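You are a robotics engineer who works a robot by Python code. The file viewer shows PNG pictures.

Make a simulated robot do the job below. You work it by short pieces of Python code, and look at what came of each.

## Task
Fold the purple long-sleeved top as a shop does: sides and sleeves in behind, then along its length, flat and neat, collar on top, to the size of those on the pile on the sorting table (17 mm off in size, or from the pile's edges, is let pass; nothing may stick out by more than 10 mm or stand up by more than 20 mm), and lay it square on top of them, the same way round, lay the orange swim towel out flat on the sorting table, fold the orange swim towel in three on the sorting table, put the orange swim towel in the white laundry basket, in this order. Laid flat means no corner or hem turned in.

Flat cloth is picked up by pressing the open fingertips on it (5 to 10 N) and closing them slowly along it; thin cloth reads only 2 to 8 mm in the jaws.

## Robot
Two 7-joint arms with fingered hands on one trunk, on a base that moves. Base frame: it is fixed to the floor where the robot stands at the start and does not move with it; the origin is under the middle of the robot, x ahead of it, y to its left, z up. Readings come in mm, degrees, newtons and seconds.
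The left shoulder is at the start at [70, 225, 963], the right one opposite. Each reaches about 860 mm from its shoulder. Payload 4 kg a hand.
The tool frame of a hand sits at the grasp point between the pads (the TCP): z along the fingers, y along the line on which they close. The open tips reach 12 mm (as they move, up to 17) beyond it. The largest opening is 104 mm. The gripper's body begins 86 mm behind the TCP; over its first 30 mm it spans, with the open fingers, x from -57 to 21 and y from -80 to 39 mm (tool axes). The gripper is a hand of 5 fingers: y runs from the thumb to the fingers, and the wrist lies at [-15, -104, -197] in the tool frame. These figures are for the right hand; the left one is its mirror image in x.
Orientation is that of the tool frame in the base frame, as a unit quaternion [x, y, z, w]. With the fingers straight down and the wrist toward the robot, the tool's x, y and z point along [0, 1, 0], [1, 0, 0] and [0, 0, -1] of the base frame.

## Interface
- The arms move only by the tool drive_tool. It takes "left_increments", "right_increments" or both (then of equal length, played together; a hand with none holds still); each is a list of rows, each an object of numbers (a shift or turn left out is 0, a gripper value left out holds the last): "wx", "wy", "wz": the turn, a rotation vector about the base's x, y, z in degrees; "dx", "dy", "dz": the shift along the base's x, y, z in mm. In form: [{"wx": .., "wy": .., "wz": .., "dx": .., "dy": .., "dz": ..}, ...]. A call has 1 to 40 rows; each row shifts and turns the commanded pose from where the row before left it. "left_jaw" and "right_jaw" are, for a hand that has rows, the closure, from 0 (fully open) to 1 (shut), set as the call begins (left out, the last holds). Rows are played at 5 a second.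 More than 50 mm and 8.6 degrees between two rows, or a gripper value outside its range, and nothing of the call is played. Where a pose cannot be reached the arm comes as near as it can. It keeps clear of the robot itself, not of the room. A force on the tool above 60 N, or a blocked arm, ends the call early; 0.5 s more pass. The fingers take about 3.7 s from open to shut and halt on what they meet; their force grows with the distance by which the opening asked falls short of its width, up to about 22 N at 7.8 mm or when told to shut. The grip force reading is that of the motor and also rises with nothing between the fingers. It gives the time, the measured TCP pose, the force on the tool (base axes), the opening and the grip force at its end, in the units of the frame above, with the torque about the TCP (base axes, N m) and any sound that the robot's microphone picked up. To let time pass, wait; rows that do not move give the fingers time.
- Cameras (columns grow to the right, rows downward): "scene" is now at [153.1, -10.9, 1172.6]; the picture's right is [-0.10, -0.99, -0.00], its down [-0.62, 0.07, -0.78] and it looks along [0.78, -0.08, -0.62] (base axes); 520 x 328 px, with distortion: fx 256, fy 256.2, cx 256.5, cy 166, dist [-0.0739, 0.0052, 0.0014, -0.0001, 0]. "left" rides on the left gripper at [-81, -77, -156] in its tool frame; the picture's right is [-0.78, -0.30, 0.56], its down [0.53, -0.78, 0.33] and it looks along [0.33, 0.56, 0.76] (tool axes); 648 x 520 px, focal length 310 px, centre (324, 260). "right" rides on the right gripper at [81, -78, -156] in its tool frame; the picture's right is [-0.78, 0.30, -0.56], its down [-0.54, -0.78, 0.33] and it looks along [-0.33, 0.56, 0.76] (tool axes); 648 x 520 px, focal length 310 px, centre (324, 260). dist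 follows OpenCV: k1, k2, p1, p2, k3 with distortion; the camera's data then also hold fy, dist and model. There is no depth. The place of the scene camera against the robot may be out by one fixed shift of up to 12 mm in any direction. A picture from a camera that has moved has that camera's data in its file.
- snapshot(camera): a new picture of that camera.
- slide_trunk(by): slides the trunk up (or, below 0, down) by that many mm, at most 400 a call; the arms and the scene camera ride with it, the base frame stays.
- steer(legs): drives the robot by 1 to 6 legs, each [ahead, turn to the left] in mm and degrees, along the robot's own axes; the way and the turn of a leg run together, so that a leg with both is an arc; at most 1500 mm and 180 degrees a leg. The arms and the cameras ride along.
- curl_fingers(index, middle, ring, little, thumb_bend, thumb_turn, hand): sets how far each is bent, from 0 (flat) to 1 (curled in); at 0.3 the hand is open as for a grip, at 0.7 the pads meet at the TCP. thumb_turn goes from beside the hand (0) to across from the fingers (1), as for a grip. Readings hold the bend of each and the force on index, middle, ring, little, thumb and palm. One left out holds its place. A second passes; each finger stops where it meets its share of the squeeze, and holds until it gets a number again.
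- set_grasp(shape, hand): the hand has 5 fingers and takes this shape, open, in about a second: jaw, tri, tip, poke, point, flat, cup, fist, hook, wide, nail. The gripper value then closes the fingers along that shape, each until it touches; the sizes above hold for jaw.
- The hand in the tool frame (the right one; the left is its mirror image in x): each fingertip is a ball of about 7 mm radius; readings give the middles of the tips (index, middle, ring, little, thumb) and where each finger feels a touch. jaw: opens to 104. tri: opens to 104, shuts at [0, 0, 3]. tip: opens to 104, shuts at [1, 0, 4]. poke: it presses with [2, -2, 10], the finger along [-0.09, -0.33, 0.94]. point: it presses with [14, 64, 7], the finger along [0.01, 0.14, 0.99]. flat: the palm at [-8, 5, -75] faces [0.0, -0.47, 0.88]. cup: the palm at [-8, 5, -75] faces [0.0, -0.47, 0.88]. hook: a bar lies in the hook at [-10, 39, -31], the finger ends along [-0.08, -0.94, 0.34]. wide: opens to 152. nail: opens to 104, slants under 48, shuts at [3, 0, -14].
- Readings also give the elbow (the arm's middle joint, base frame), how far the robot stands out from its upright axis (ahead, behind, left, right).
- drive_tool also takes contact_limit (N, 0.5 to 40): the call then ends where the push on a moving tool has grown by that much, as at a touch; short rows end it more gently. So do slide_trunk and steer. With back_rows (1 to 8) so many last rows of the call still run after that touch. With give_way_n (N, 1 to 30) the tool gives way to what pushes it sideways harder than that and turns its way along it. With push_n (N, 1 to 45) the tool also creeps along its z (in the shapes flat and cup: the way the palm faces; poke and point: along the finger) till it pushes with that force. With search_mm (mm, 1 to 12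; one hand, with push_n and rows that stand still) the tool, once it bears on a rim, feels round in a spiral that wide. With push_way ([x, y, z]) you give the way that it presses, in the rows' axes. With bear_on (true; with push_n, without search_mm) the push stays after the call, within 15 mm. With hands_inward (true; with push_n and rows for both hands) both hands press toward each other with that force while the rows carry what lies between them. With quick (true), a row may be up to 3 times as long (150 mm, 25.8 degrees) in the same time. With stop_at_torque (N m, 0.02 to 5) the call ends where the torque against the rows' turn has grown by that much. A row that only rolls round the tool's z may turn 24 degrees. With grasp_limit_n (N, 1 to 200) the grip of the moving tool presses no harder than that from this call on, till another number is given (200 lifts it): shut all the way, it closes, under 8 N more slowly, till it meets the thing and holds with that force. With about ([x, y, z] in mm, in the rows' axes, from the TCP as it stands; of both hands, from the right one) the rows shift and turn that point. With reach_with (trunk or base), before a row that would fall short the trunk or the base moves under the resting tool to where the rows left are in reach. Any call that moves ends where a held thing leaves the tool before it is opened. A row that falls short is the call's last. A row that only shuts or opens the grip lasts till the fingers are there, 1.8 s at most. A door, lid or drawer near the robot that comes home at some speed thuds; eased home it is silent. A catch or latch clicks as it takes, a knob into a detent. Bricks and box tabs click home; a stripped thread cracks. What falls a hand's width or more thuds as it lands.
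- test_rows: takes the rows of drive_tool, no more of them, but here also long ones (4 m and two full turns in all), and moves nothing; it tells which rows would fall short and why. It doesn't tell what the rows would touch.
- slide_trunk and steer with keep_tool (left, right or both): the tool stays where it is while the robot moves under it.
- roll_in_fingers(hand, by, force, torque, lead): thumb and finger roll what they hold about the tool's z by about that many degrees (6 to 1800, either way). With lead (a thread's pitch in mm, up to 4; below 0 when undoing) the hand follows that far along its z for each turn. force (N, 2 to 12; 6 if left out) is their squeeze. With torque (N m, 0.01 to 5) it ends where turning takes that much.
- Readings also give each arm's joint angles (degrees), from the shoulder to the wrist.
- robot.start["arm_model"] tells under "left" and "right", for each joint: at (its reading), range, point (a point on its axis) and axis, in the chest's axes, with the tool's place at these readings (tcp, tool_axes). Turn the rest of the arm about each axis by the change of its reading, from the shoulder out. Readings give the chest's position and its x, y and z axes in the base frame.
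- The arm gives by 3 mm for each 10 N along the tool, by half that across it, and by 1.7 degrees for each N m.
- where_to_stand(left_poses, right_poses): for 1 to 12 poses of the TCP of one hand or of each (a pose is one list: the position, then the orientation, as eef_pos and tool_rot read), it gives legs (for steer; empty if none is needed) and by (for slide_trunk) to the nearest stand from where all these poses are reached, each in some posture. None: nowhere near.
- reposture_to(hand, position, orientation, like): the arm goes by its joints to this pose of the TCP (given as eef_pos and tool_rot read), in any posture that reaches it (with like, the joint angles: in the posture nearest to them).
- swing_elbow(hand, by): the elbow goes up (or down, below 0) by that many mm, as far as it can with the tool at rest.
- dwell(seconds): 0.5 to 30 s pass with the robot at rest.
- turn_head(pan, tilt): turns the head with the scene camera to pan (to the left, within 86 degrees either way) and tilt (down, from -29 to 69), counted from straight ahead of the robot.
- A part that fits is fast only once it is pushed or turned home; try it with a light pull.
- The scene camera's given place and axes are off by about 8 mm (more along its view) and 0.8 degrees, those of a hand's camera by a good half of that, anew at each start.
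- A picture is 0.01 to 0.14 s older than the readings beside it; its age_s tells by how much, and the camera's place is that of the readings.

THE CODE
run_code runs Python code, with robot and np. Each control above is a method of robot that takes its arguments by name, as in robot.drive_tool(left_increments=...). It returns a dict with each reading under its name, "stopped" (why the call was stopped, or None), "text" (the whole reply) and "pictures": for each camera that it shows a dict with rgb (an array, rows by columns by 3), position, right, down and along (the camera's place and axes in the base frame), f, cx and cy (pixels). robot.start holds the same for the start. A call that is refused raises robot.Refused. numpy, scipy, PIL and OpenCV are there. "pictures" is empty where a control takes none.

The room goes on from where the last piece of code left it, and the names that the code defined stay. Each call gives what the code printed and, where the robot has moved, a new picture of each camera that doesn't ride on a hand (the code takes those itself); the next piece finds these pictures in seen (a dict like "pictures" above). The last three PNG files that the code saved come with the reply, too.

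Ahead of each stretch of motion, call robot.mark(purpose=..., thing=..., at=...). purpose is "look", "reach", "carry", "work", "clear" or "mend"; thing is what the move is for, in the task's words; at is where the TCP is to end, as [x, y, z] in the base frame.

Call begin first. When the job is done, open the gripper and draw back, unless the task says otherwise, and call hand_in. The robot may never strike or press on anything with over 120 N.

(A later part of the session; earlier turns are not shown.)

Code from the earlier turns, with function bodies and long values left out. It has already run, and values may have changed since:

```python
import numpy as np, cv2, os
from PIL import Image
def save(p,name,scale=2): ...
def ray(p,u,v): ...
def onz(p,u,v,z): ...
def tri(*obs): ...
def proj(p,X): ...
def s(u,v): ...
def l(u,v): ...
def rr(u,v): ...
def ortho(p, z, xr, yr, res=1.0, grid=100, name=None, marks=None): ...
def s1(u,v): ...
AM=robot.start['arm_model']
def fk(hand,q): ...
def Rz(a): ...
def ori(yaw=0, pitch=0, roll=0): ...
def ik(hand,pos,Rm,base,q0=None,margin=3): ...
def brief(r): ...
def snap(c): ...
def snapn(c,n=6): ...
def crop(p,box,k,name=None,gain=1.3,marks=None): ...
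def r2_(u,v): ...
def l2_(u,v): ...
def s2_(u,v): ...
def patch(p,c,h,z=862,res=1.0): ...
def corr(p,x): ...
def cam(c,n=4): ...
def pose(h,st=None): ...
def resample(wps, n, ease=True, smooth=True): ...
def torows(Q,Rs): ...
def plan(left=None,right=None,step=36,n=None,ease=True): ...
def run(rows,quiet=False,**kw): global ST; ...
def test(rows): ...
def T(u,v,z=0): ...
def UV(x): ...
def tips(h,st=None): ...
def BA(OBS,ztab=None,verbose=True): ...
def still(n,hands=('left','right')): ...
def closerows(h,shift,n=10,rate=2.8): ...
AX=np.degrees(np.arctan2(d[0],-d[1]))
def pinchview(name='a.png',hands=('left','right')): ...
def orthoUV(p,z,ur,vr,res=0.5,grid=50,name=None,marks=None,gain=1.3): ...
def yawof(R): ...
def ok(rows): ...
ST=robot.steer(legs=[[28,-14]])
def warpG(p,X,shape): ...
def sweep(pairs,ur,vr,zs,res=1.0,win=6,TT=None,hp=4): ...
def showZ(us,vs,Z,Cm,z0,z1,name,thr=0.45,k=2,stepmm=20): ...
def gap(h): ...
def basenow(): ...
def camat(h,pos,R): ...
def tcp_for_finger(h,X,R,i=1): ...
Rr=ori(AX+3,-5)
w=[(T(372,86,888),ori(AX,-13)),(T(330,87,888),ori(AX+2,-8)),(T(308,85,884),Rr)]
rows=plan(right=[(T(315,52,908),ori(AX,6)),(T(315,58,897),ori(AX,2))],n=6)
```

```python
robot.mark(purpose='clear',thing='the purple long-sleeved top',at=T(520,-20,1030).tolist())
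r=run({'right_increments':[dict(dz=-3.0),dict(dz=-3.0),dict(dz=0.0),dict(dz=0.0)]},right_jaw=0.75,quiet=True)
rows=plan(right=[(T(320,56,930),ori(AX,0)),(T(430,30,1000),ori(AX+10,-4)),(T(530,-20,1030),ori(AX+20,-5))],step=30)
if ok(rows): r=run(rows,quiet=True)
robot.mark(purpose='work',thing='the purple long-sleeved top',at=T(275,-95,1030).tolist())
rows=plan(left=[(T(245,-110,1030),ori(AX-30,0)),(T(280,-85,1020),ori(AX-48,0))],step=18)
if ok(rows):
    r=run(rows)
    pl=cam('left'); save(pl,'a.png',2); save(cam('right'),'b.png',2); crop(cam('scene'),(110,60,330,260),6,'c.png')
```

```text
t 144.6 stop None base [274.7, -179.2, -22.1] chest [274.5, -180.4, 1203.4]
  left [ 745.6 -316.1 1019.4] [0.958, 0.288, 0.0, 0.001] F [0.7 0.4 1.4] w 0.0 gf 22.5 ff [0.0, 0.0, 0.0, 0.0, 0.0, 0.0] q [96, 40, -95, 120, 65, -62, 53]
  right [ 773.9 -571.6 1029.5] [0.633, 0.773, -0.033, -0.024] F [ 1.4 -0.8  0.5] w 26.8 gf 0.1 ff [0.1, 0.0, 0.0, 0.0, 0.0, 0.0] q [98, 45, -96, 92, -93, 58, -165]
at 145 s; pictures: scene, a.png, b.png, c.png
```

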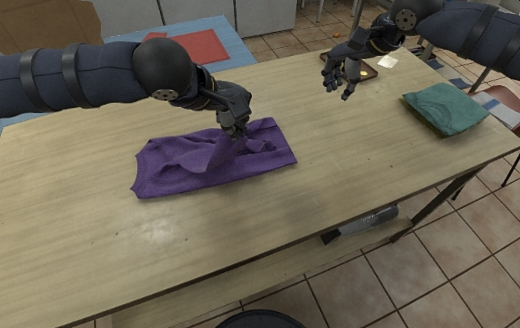

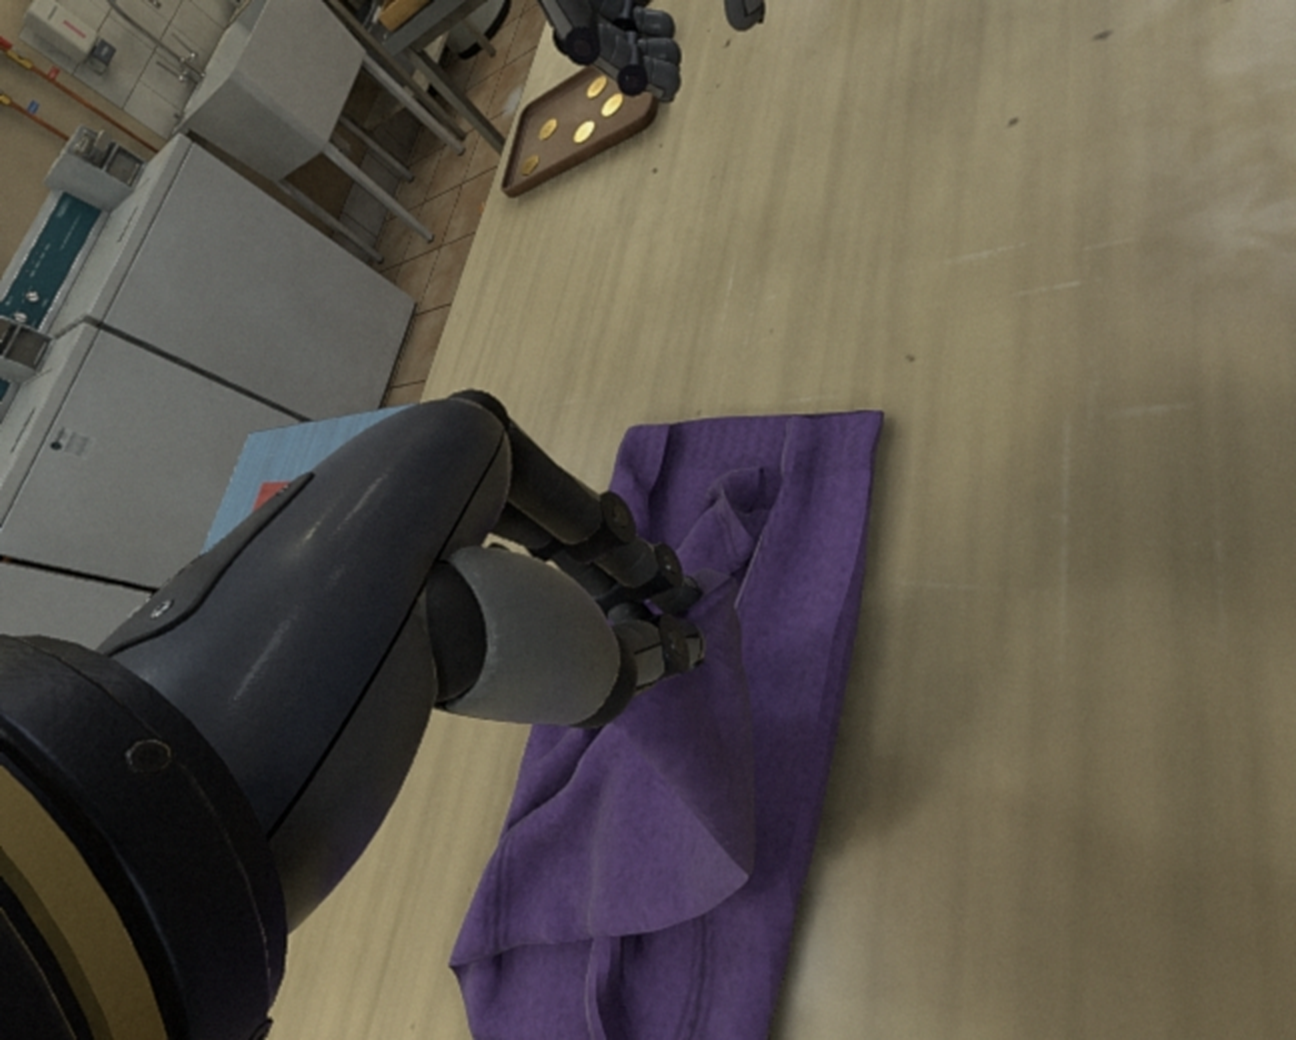

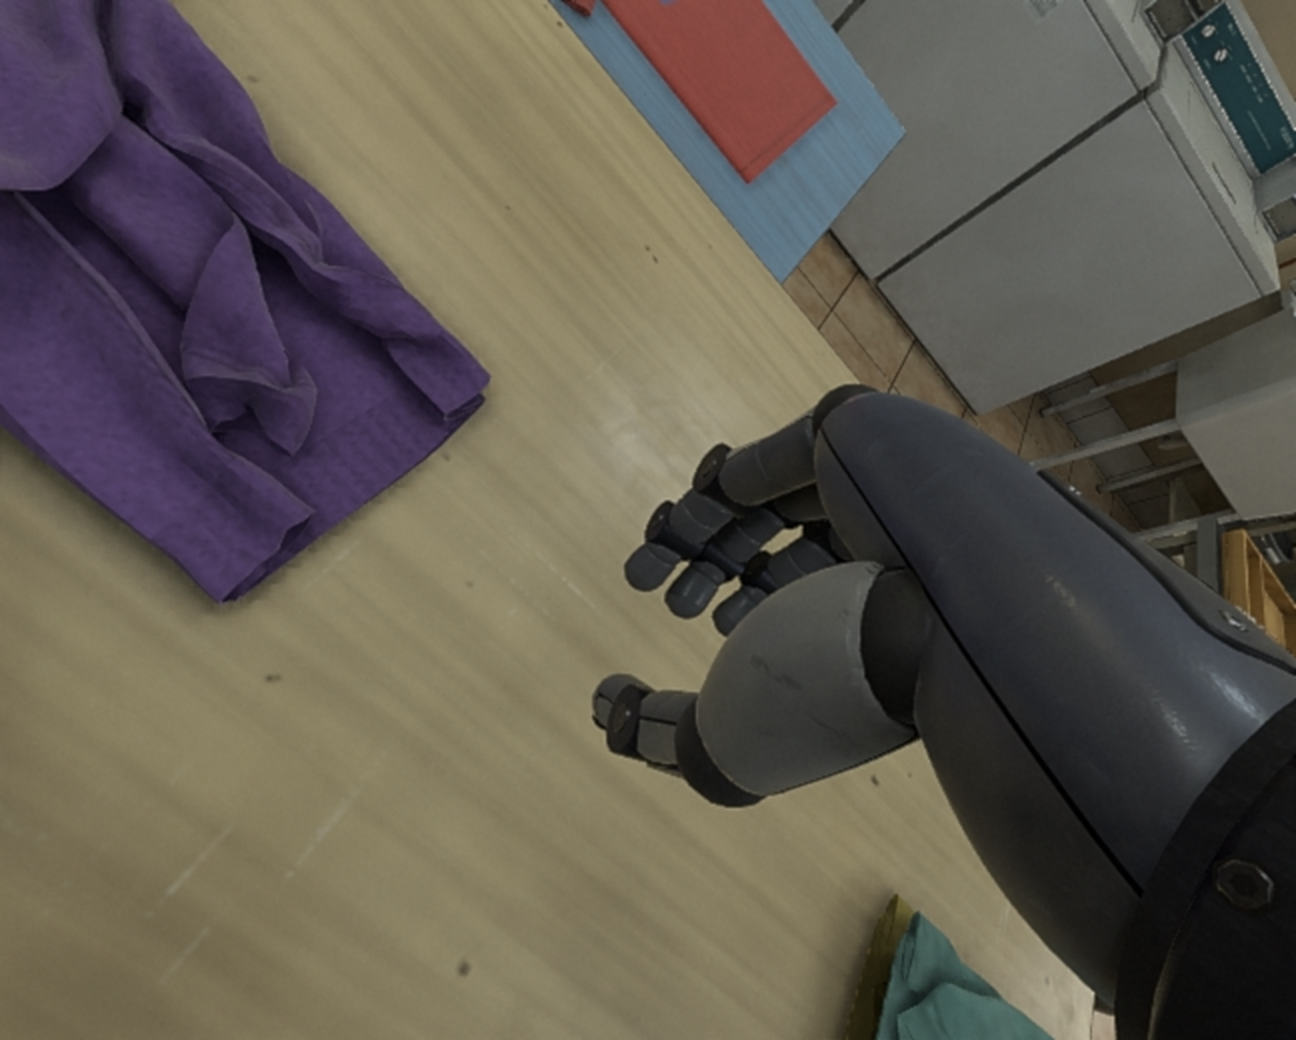

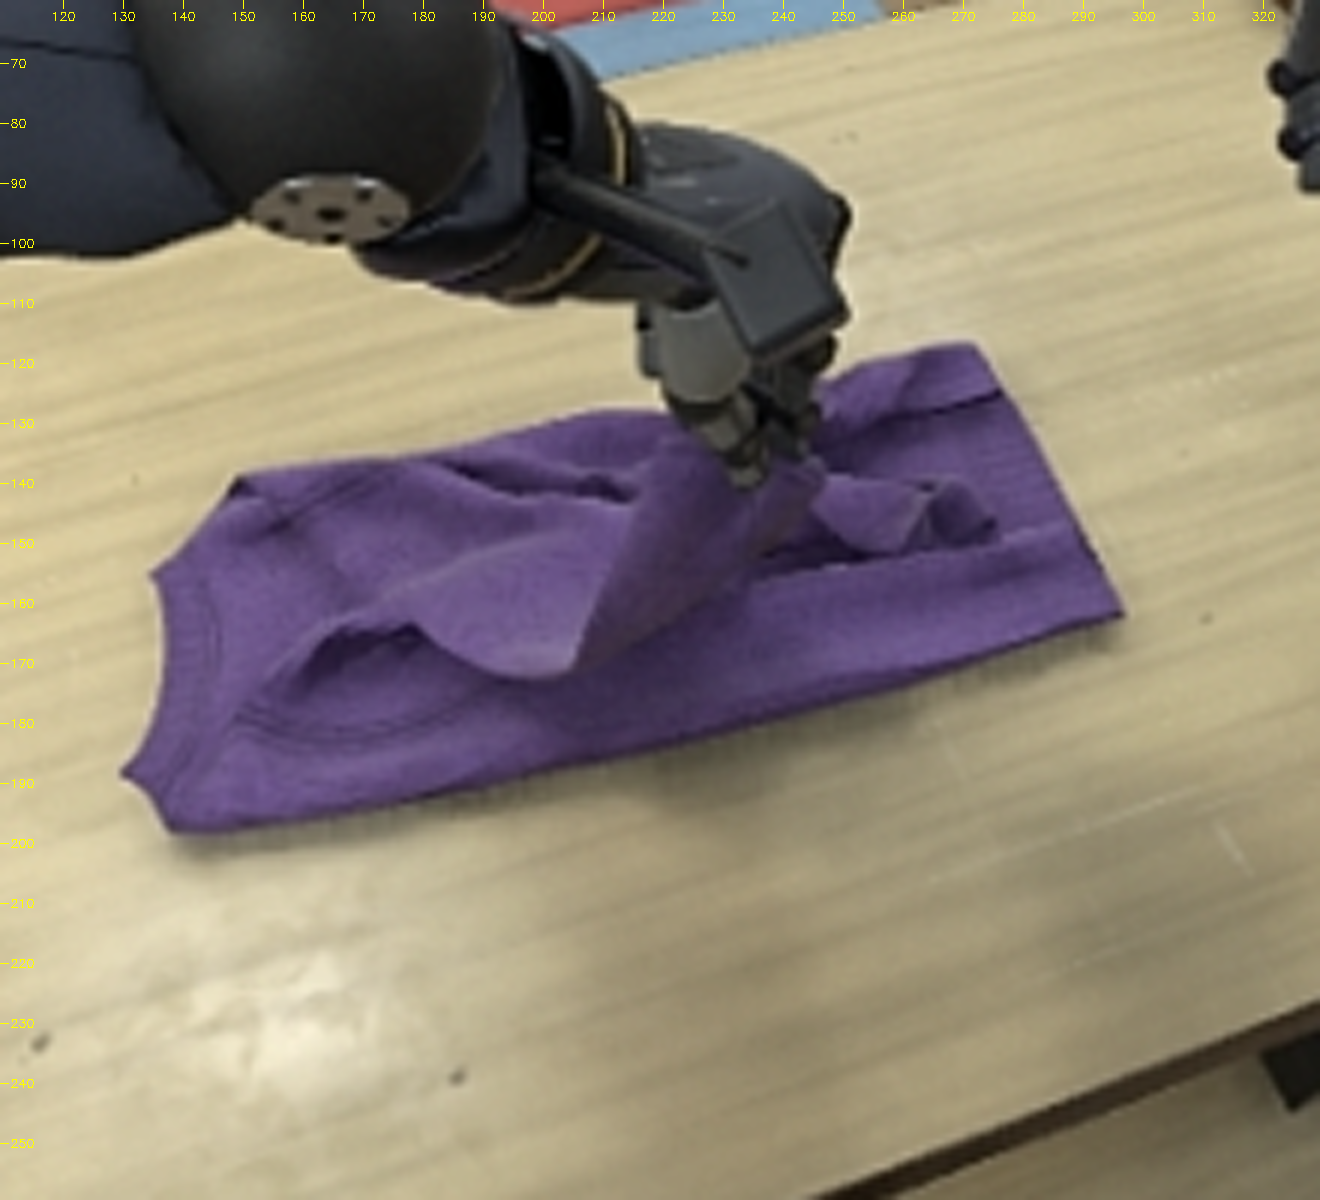

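```python
robot.mark(purpose='work',thing='the purple long-sleeved top',at=T(352,-48,905).tolist())
rows=plan(left=[(T(296,-80,985),ori(AX-58,0)),(T(332,-60,938),ori(AX-70,4)),(T(350,-48,906),ori(AX-78,8))],step=15)
if ok(rows):
    r=run(rows)
    pl=cam('left'); save(pl,'a.png',2); save(cam('right'),'b.png',2); crop(cam('scene'),(110,60,330,260),6,'c.png')
```

```text
t 147.4 stop None base [274.7, -179.2, -22.1] chest [274.5, -180.3, 1203.2]
  left [ 772.  -389.2  906. ] [0.997, 0.036, 0.002, 0.069] F [-1.7 -1.9  2. ] w 0.0 gf 21.8 ff [0.1, 0.0, 0.0, 0.1, 0.1, 0.1] q [82, 32, -100, 97, 78, -32, 5]
  right [ 773.9 -571.5 1029.5] [0.634, 0.772, -0.033, -0.024] F [ 0.5 -0.1  0.4] w 26.8 gf 0.0 ff [0.0, 0.0, 0.1, 0.0, 0.0, 0.1] q [99, 45, -97, 92, -92, 58, -165]
at 147 s; pictures: scene, a.png, b.png, c.png
```

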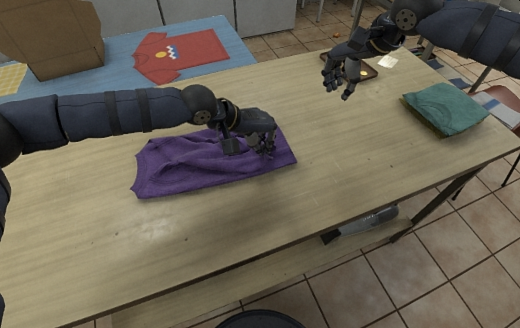

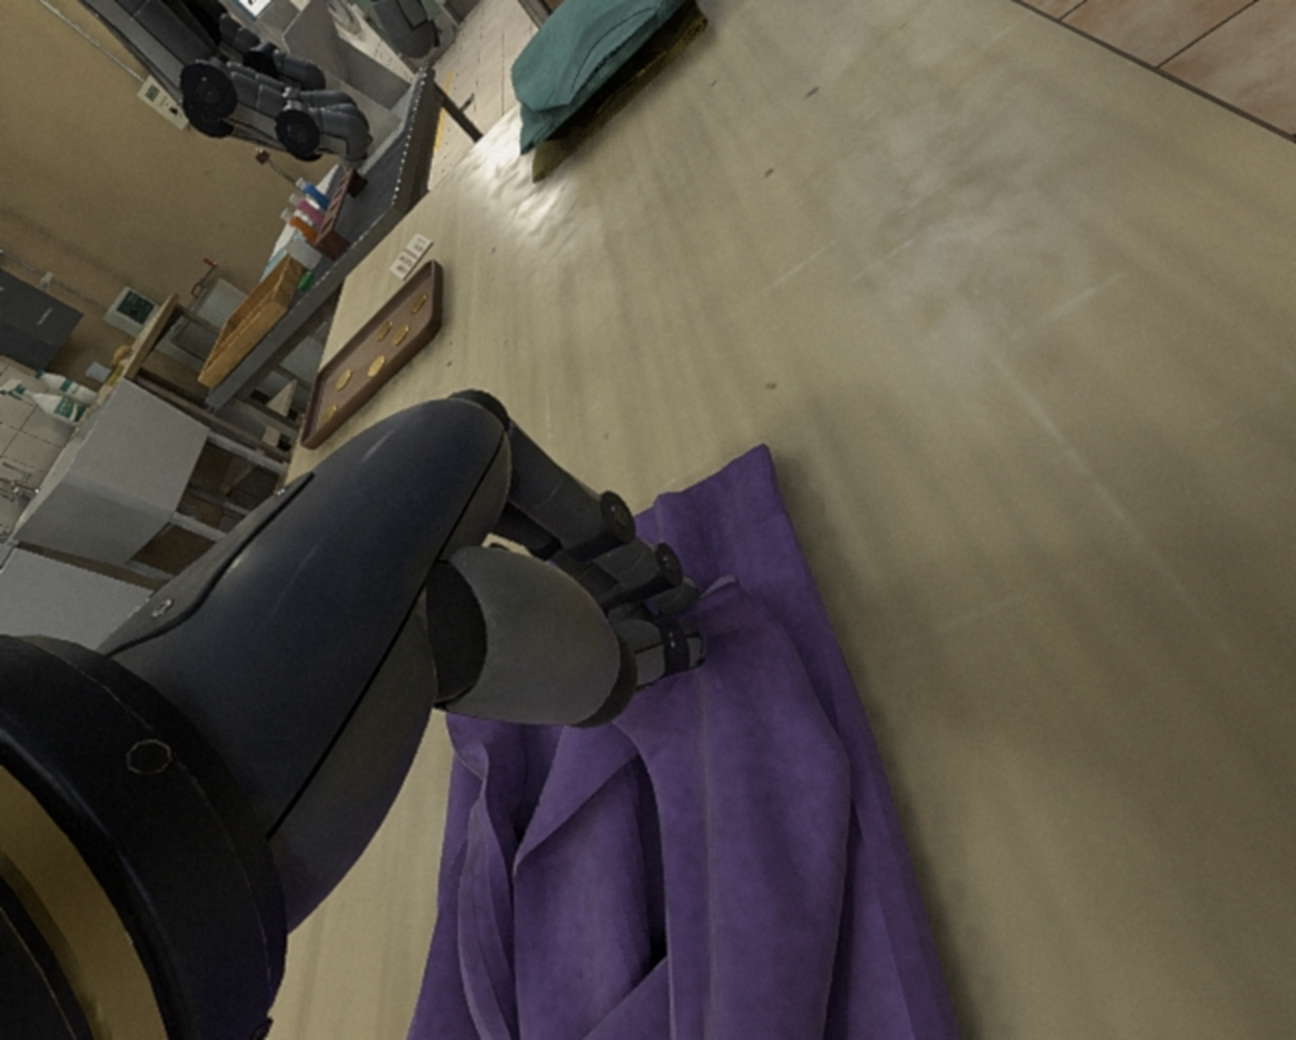

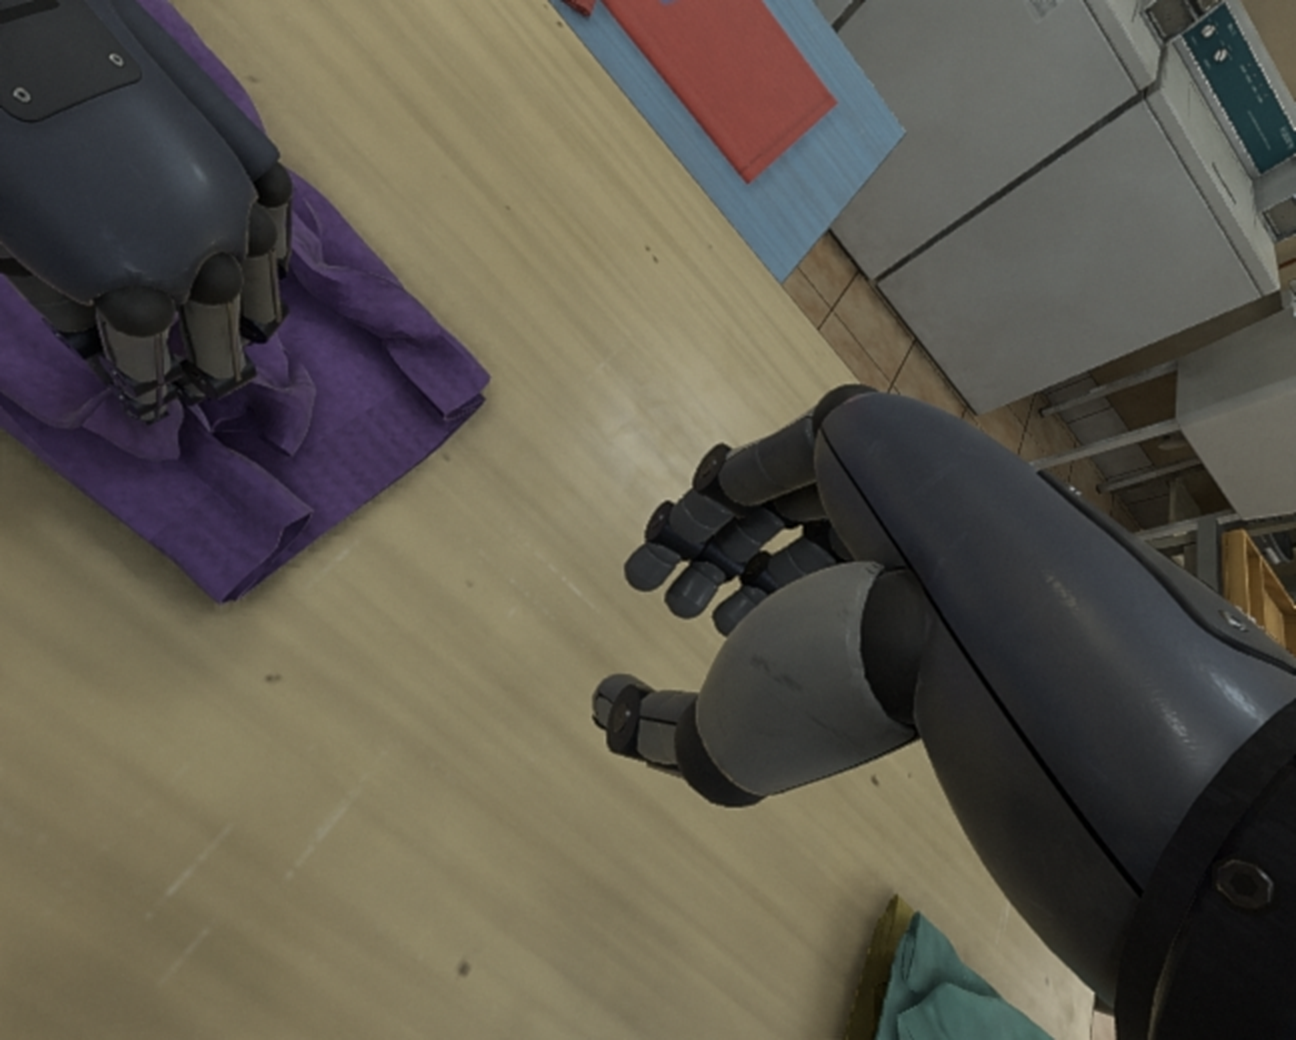

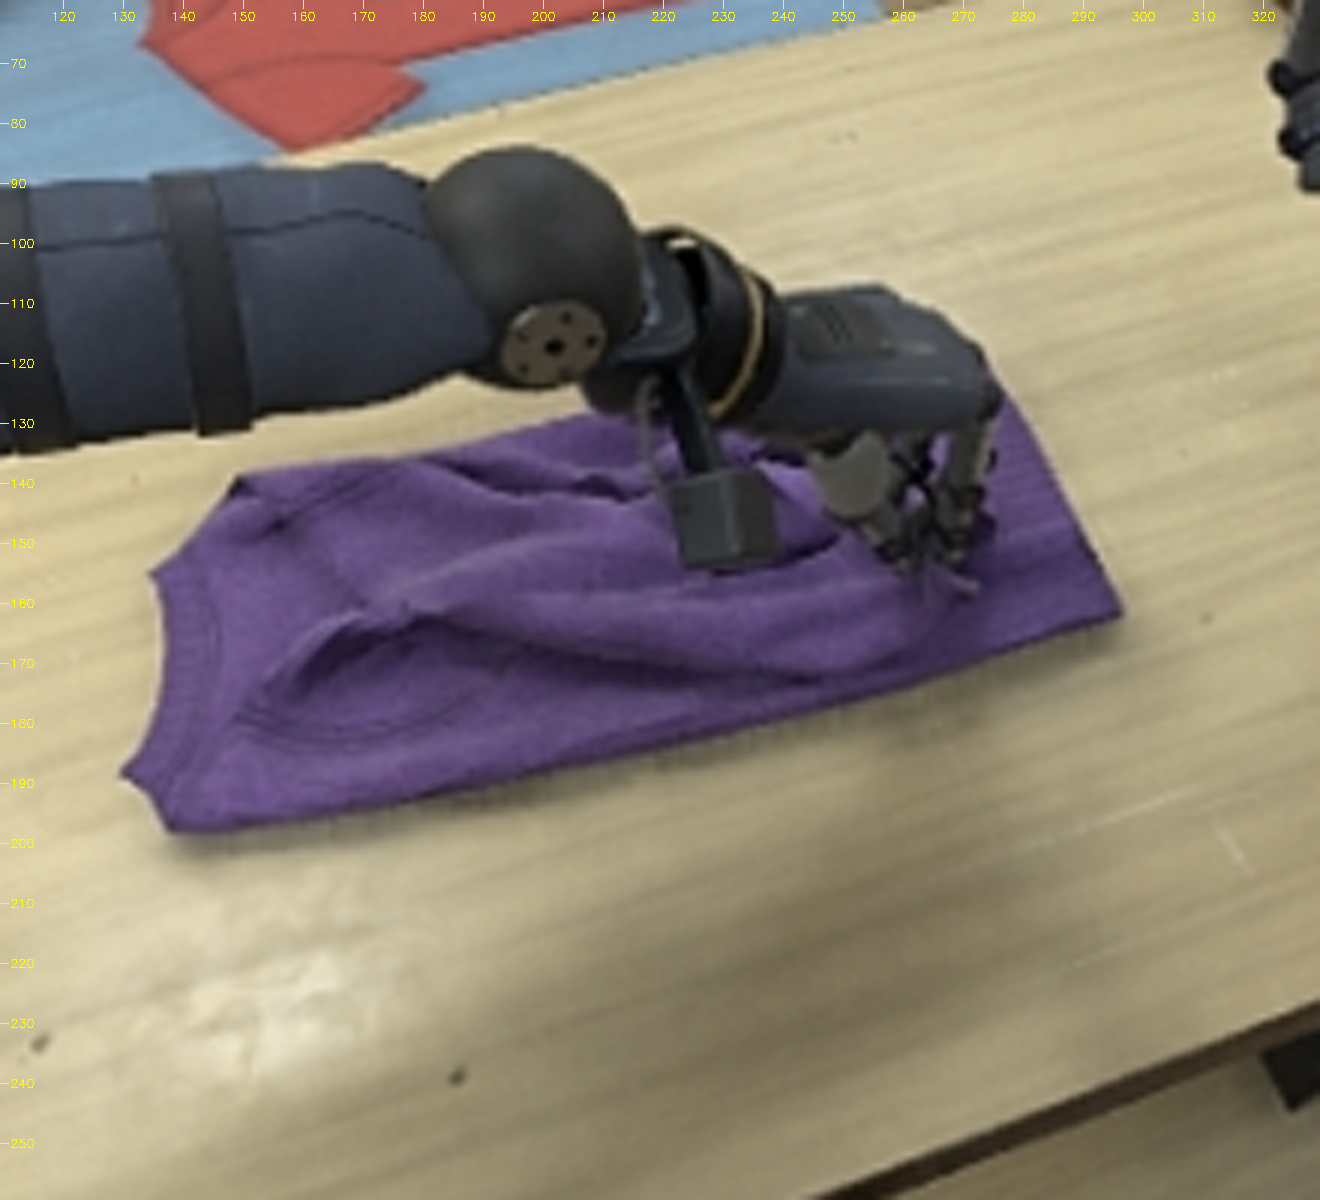

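```python
robot.mark(purpose='clear',thing='the purple long-sleeved top',at=T(60,-40,1040).tolist())
r=run(plan(left=[(T(355,-44,897),ori(AX-80,8))],n=2),quiet=True)
r=run(still(4,('left',)),left_jaw=0.72,quiet=True)
rows=plan(left=[(T(353,-44,935),ori(AX-80,6)),(T(290,-30,1010),ori(AX-80,0)),(T(215,-10,1045),ori(AX-82,-10))],step=30)
if ok(rows): r=run(rows)
pA=cam('left',8)
rows=plan(left=[(T(90,0,1045),ori(AX-86,-10))],step=30)
if ok(rows): r=run(rows)
pB=cam('left',8); ps=cam('scene',8)
save(pB,'a.png',2)
orthoUV(ps,872,(-30,470),(-130,130),0.4,name='b.png',gain=1.5)
us,vs,Z,Cm=sweep([(pA,pB)],(0,450),(-120,110),np.arange(855,925,1.0),win=5,hp=4)
showZ(us,vs,Z,Cm,861,911,'c.png',k=3,stepmm=14,thr=0.4)
```

```text
t 151.6 stop None base [274.7, -179.2, -22.1] chest [274.5, -180.2, 1204.5]
  left [ 828.9 -261.5 1045.2] [0.996, -0.003, 0.0, -0.084] F [ 1.5 -0.9  0.6] w 29.0 gf 0.0 ff [0.1, 0.0, 0.0, 0.0, 0.0, 0.1] q [100, 42, -95, 94, 106, -65, -19]
  right [ 774.  -571.3 1030. ] [0.633, 0.773, -0.033, -0.024] F [ 0.8 -0.1  0.4] w 26.8 gf 0.0 ff [0.0, 0.0, 0.0, 0.0, 0.2, 0.0] q [99, 45, -98, 92, -92, 57, -165]
t 153.1 stop None base [274.7, -179.2, -22.1] chest [274.5, -180.2, 1204.9]
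  left [ 857.8 -140.  1044.7] [0.995, -0.038, 0.003, -0.087] F [-0.8 -2.6  0.6] w 29.0 gf 0.1 ff [0.0, 0.0, 0.0, 0.0, 0.0, 0.0] q [98, 58, -92, 95, 111, -72, -38]
  right [ 773.8 -571.3 1029.6] [0.634, 0.772, -0.033, -0.024] F [0.8 0.8 0.7] w 26.8 gf 0.1 ff [0.1, 0.1, 0.1, 0.0, 0.0, 0.1] q [99, 45, -98, 92, -92, 57, -165]
at 153 s; pictures: scene, a.png, b.png, c.png
```

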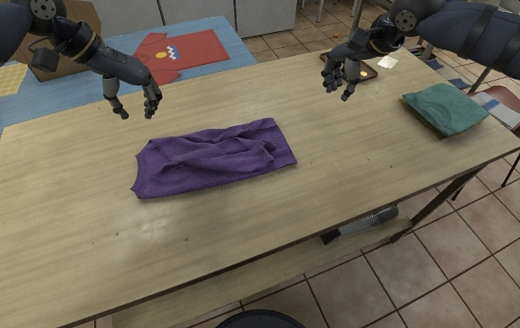

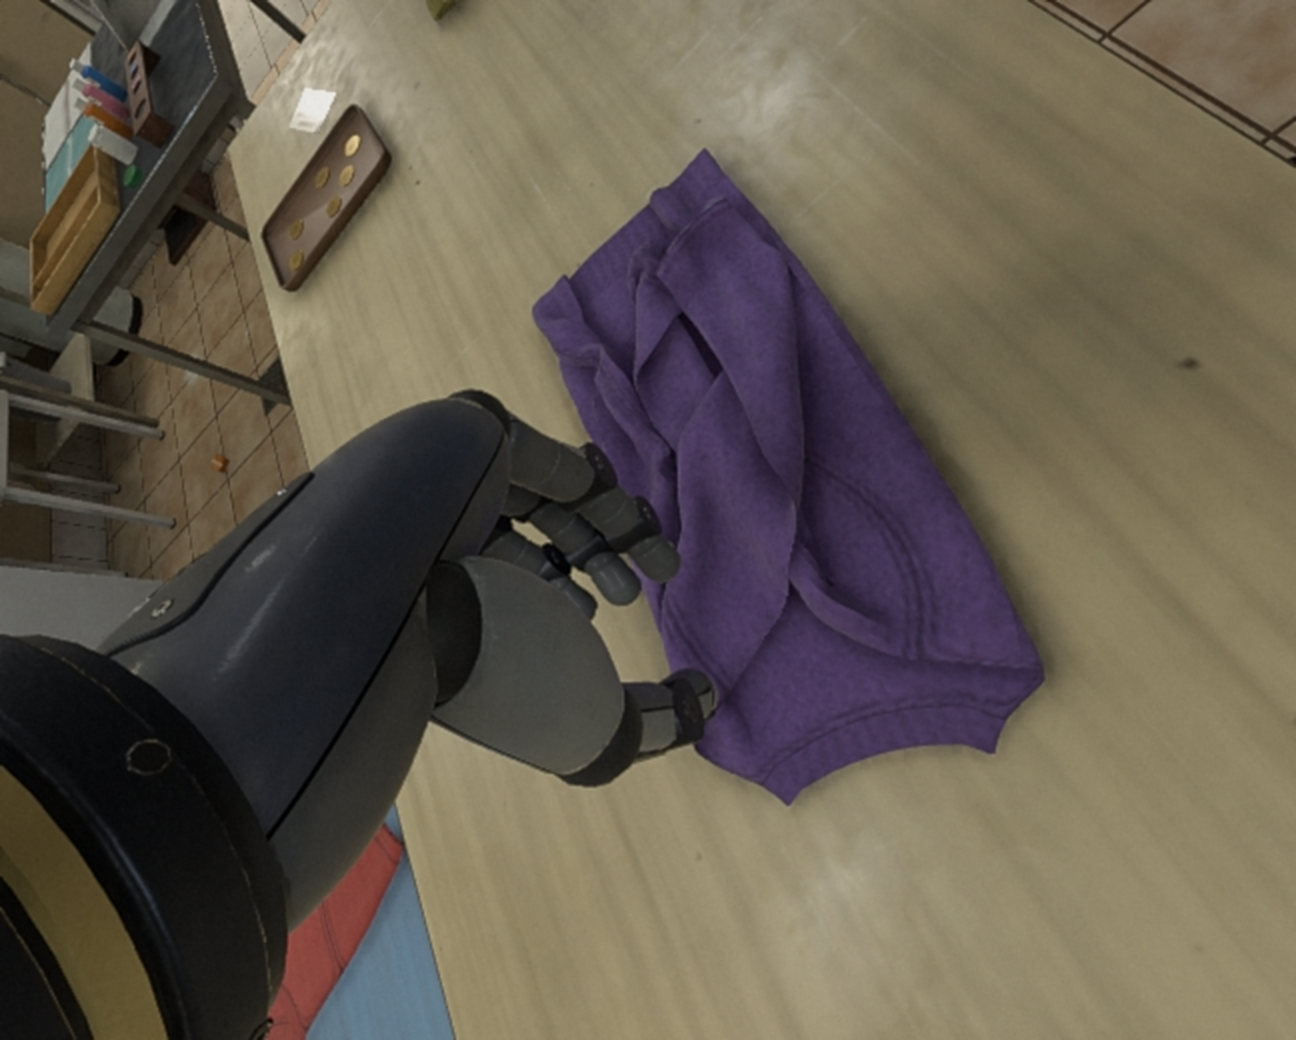

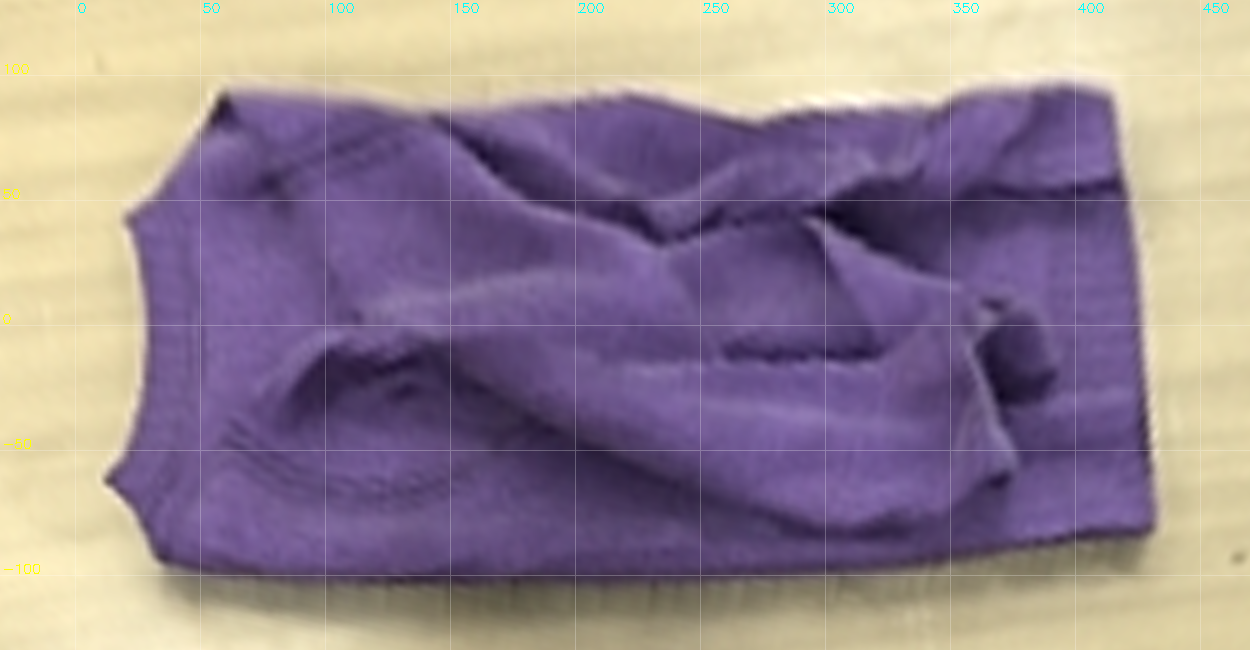

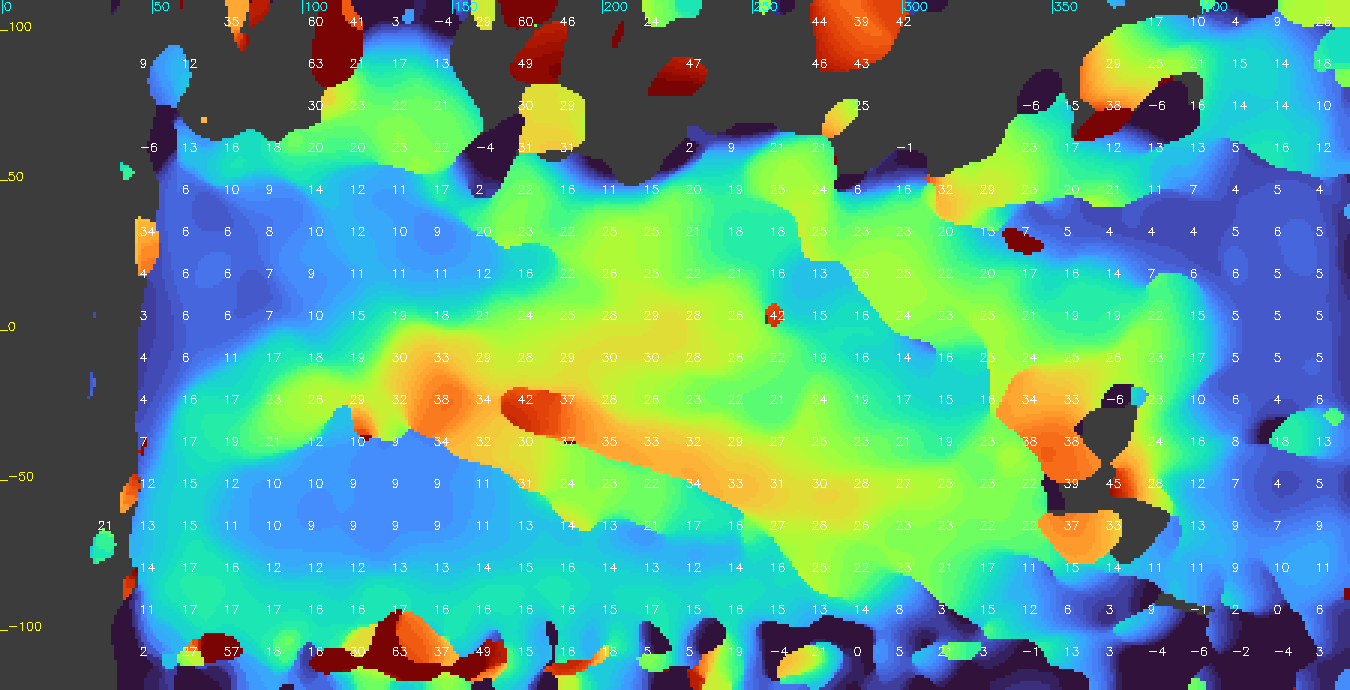

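```python
print(list(ST.keys()))
ps=cam('scene',6); save(ps,'s.png',2)
pl_=cam('left',4); save(pl_,'l.png',1)
pr_=cam('right',4); save(pr_,'r.png',1)
```

```text
['stopped', 'text', 'time', 'left_eef_pos', 'left_tool_rot', 'left_ft_force', 'left_moment', 'left_grip_width', 'left_finger_force', 'left_shape', 'left_bend', 'left_finger forces', 'left_fingertips', 'left_joint angles', 'left_elbow', 'right_eef_pos', 'right_tool_rot', 'right_ft_force', 'right_moment', 'right_grip_width', 'right_finger_force', 'right_shape', 'right_bend', 'right_finger forces', 'right_fingertips', 'right_joint angles', 'right_elbow', "left joints allow a turn about the tool's z of", 'trunk travel left (down, up)', 'robot x, y, heading', 'stands out', 'chest position', 'chest axes', 'head pan, tilt', 'pictures']
at 153 s; pictures: s.png, l.png, r.png
```

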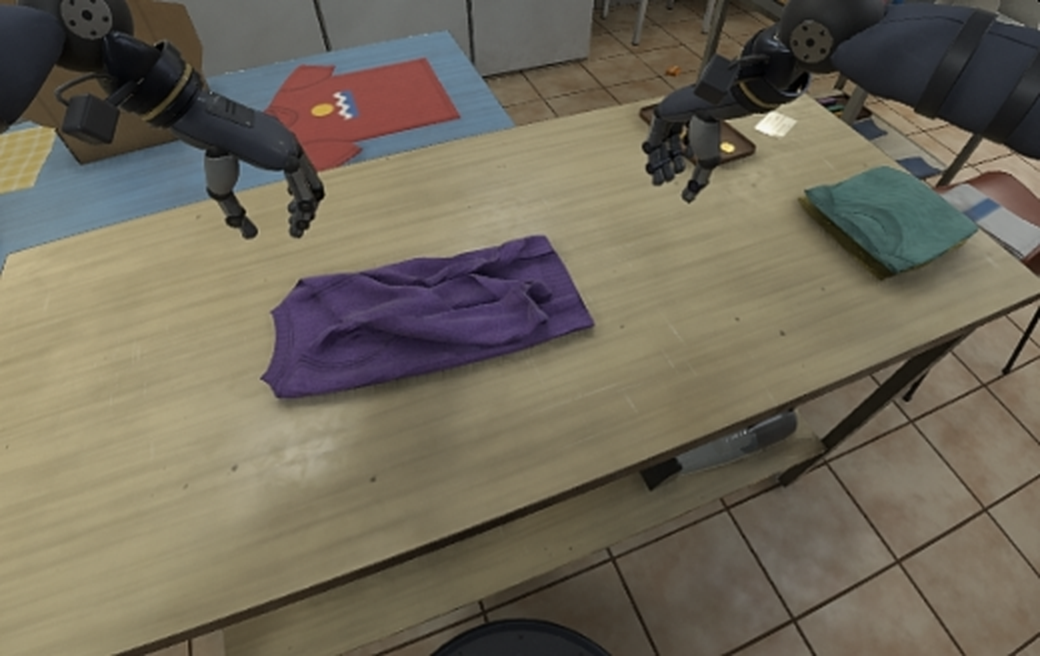

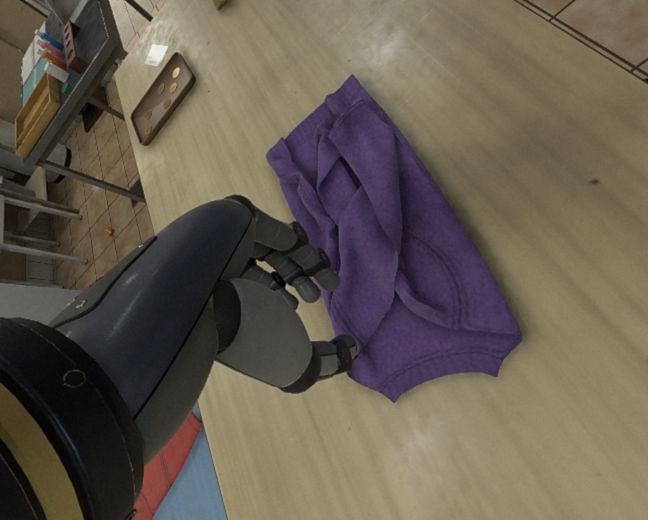

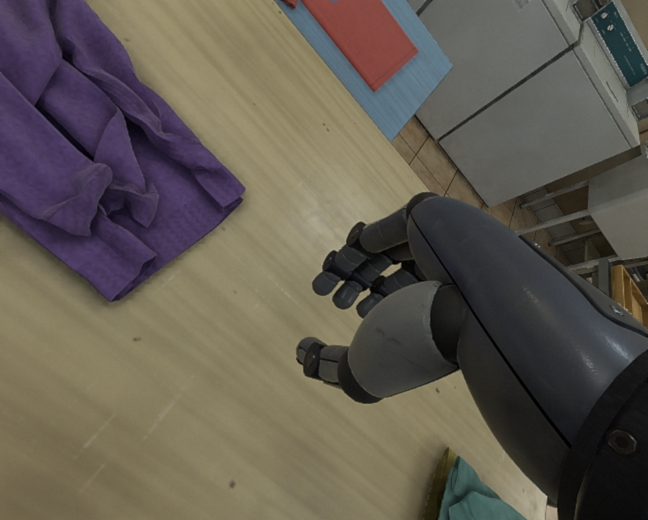

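```python
a=orthoUV(pl_,871,(-20,460),(-130,120),res=0.5,grid=50,gain=1.6)
b=orthoUV(ps,871,(-20,460),(-130,120),res=0.5,grid=50,gain=1.6)
Image.fromarray(np.vstack([a,b])).save('a.png')
print(AM['right']['range'],AM['left']['range'])
print(ST['trunk travel left (down, up)'],basenow(),ST['stands out'])
B=basenow()
for h,yaw,v,q0 in (('left',AX-90,75,ST['left_joint angles']),('right',AX+90,-87,[99,45,-98,92,88,-57,15])):
    q=q0
    for u,z in ((75,880),(100,1000),(223,1060),(330,1000),(385,900)):
        q,e,ea=ik(h,T(u,v,z),ori(yaw,0),B,q); print(h,u,z,np.round(q).astype(int),round(e,1),round(ea,1))
```

```text
[[-66.0, 170.0], [-23.0, 147.0], [-147.0, 147.0], [2.0, 144.0], [-164.0, 164.0], [-115.0, 115.0], [-172.0, 172.0]] [[-66.0, 170.0], [-23.0, 147.0], [-147.0, 147.0], [2.0, 144.0], [-164.0, 164.0], [-115.0, 115.0], [-172.0, 172.0]]
[-699.0, 241.0] (274.5, -180.2, -22.1, 1204.9) [680.0, 270.0, 560.0, 520.0]
left 75 880 [ 75  50 -88  67 121 -62 -72] 0.0 0.0
left 100 1000 [ 87  50 -87  72 119 -70 -60] 0.0 0.0
left 223 1060 [ 94  36 -88  68 118 -69 -47] 0.0 0.0
left 330 1000 [ 89  20 -90  58 115 -62 -45] 0.0 0.0
left 385 900 [ 80   8 -91  42 114 -56 -53] 0.0 0.0
right 75 880 [ 74 -12 -92  62  98 -52 -38] 0.0 0.0
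right 100 1000 [ 86  -6 -86  71 102 -60 -31] 0.0 0.0
right 223 1060 [ 89  12 -80  84 108 -68 -34] 0.0 0.0
right 330 1000 [ 82  27 -81  89 109 -69 -46] 0.0 0.0
right 385 900 [ 73  32 -83  85 107 -65 -59] 0.0 0.0
at 153 s; pictures: a.png
```

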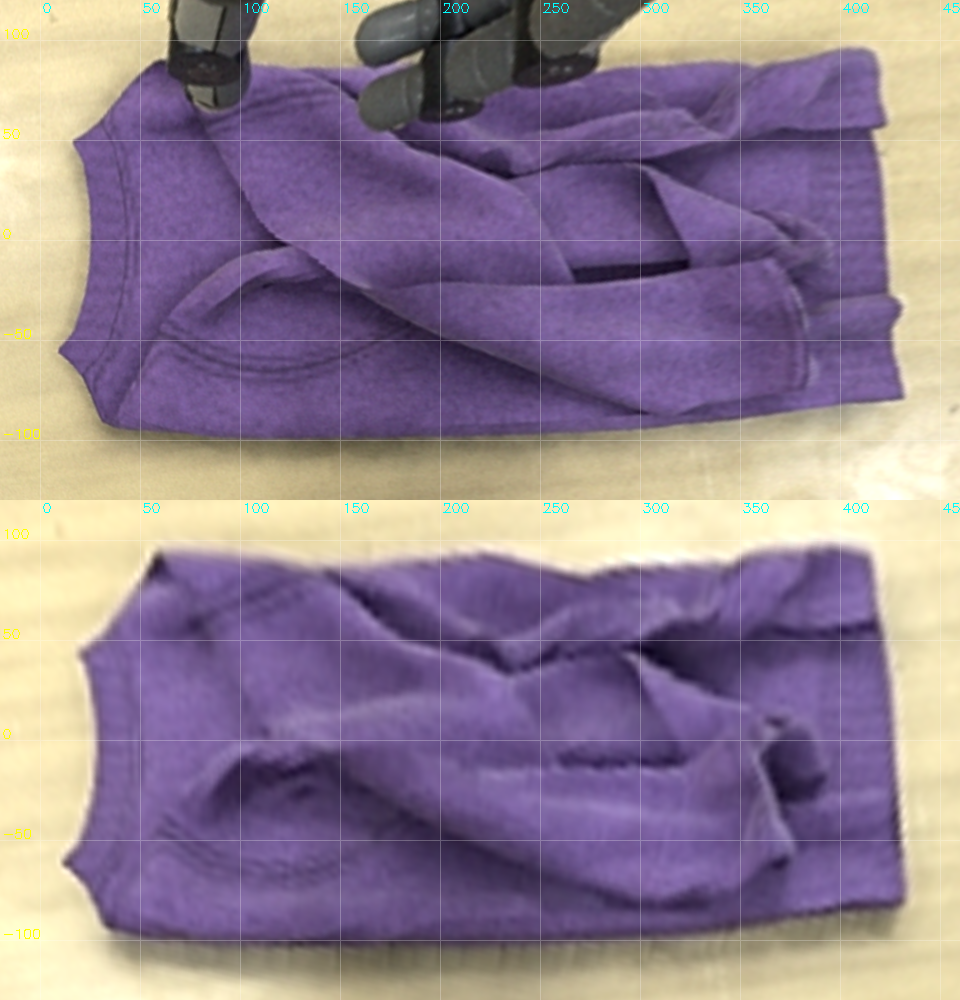

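```python
print({h:(np.round(AM[h]['point'][0]).tolist(),np.round(AM[h]['point'][1]).tolist(),np.round(AM[h]['point'][3]).tolist(),np.round(AM[h]['point'][5]).tolist()) for h in AM})
def wrist(h,pos,R): return np.array(pos)+R@np.array([-15 if h=='right' else 15,-104,-197])
Y=AX+90
for sg in (1,-1):
    R=ori(Y,-40,sg*22); print(sg,'wrist L',np.round(wrist('left',[0,0,0],R)),'cam L',np.round(camat('left',[0,0,0],R)['position']),'wrist R',np.round(wrist('right',[0,0,0],R)),'camR',np.round(camat('right',[0,0,0],R)['position']))
def seqik(h,seq,B,q):
    for nm,pos,R in seq:
        q,e,ea=ik(h,pos,R,B,q)
        _,_,pts=fk(h,q); el=Rz(B[2])@pts[3]+[B[0],B[1],B[3]]
        print('  ',h,nm,np.round(q).astype(int),round(e,1),round(ea,1),'elbow',np.round(el).astype(int))
    return q
for hd in (0,12,22):
    B=(280,-180,hd,1205); print('heading',hd)
    seqik('left',[('pinch',T(65,-86,875),ori(AX-90)),('top',T(215,-86,1000),ori(AX-90)),('end',T(335,-86,910),ori(AX-90)),('rake',T(430,-55,905),ori(AX-90)),('mid',T(330,-90,1000),ori(0)),('mid2',T(280,-70,980),ori(45,-20,-10)),('bite',T(245,-50,890),ori(Y,-40,-22)),('lift',T(330,-50,1110),ori(Y,-20,-22))],B,ST['left_joint angles'])
    seqik('right',[('pinch',T(95,76,875),ori(Y)),('top',T(215,76,1000),ori(Y)),('end',T(305,76,910),ori(Y)),('rake',T(430,40,905),ori(Y,-30)),('bite',T(245,28,890),ori(Y,-40,22)),('lift',T(330,28,1110),ori(Y,-20,22))],B,[90,30,-90,80,100,-57,0])
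```

```text
{'left': ([70.0, 155.0, 0.0], [70.0, 225.0, 0.0], [319.0, 318.0, 197.0], [474.0, 104.0, 360.0]), 'right': ([70.0, -155.0, 0.0], [70.0, -225.0, 0.0], [157.0, -492.0, 175.0], [331.0, -349.0, 388.0])}
1 wrist L [ 65.  32. 211.] cam L [134.  -6. 138.] wrist R [ 92.  21. 202.] camR [ -9.  55. 184.]
-1 wrist L [-82.  47. 202.] cam L [ 24.  50. 184.] wrist R [-53.  50. 211.] camR [-130.   33.  138.]
heading 0
   left pinch [ 76  38 -93  91 110 -54 -57] 0.0 0.0 elbow [ 614  233 1139]
   left top [ 90  20 -92  91 109 -56 -33] 0.0 0.0 elbow [ 667  138 1205]
   left end [ 82   0 -97  76 102 -47 -30] 0.0 0.0 elbow [ 676   25 1158]
   left rake [ 77 -20 -90  47 100 -54 -39] 2.5 0.3 elbow [ 645  -87 1135]
   left mid [ 87 -12 -89  89  50 -98  98] 0.0 0.0 elbow [ 669  -41 1188]
   left mid2 [  77   -5  -77   85   56 -107  132] 0.0 0.0 elbow [ 669   -3 1133]
   left bite [  50    3  -65   94   33 -101  165] 0.0 0.0 elbow [ 609   42 1000]
   left lift [ 100  -20  -80   64   73 -112  169] 10.4 2.3 elbow [ 648  -86 1262]
   right pinch [ 75   6 -83  41 107 -59 -58] 0.0 0.0 elbow [ 669 -420 1120]
   right top [ 84  28 -80  64 110 -69 -51] 0.0 0.0 elbow [ 650 -542 1177]
   right end [ 75  37 -80  64 111 -66 -64] 0.0 0.0 elbow [ 616 -589 1135]
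   right rake [ 82  45 -91  78  91 -78 -50] 0.0 0.0 elbow [ 594 -625 1171]
   right bite [ 80   3 -92  30  96 -95 -40] 0.0 0.0 elbow [ 675 -401 1147]
   right lift [  95   27  -77   52  111 -108  -39] 0.0 0.0 elbow [ 650 -539 1236]
heading 12
   left pinch [ 76  20 -92  77 111 -60 -63] 0.0 0.0 elbow [ 583  208 1126]
   left top [ 89   2 -89  78 112 -61 -42] 0.0 0.0 elbow [ 626  118 1197]
   left end [ 80 -17 -96  60 107 -53 -42] 0.0 0.0 elbow [ 623    4 1148]
   left rake [ 73 -20 -90  60  94 -49 -37] 57.4 7.0 elbow [ 613  -14 1117]
   left mid [ 88 -20 -90  85  51 -90  92] 17.6 2.5 elbow [ 625  -11 1194]
   left mid2 [  80  -20  -81   73   57 -101  125] 0.0 0.0 elbow [ 622   -9 1153]
   left bite [ 58  -9 -75  82  40 -93 164] 0.0 0.0 elbow [ 587   43 1038]
   left lift [111 -20 -90  73  88 -94 169] 48.9 7.2 elbow [ 606  -15 1312]
   right pinch [ 74  29 -85  63 105 -53 -46] 0.0 0.0 elbow [ 705 -467 1124]
   right top [ 83  49 -81  79 110 -66 -45] 0.0 0.0 elbow [ 669 -570 1181]
   right end [ 72  58 -81  78 114 -61 -61] 0.0 0.0 elbow [ 629 -613 1151]
   right rake [ 79  66 -88  89  91 -77 -47] 0.0 0.0 elbow [ 604 -640 1176]
   right bite [ 79  29 -90  57  98 -92 -28] 0.0 0.0 elbow [ 712 -462 1148]
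   right lift [  94   49  -77   69  113 -106  -31] 0.0 0.0 elbow [ 668 -571 1226]
heading 22
   left pinch [ 75   4 -91  64 113 -65 -70] 0.0 0.0 elbow [ 556  176 1121]
   left top [ 87 -12 -88  65 114 -65 -50] 0.0 0.0 elbow [ 589   92 1192]
   left end [ 73 -20 -90  65  97 -55 -43] 35.4 4.5 elbow [ 579   42 1117]
   left rake [ 69 -20 -90  69  90 -46 -38] 104.0 12.3 elbow [ 572   39 1095]
   left mid [ 86 -20 -90  90  49 -82  89] 56.4 7.8 elbow [ 590   46 1186]
   left mid2 [ 87 -20 -90  78  68 -87 126] 38.4 5.3 elbow [ 591   46 1191]
   left bite [ 71 -19 -92  71  57 -80 166] 0.0 0.0 elbow [ 576   43 1106]
   left lift [114 -20 -90  81  90 -85 169] 88.3 12.2 elbow [ 566   36 1329]
   right pinch [ 73  47 -87  76 105 -48 -41] 0.0 0.0 elbow [ 728 -487 1137]
   right top [ 82  67 -81  89 111 -63 -43] 0.0 0.0 elbow [ 677 -580 1188]
   right end [ 71  76 -84  87 119 -56 -62] 0.0 0.0 elbow [ 637 -618 1174]
   right rake [ 74  82 -86  97  92 -74 -46] 0.0 0.0 elbow [ 607 -640 1189]
   right bite [ 77  47 -89  71  98 -90 -22] 0.0 0.0 elbow [ 732 -485 1152]
   right lift [  93   67  -75   79  115 -106  -29] 0.0 0.0 elbow [ 676 -581 1218]
at 153 s; pictures: none, as the robot has not moved
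```

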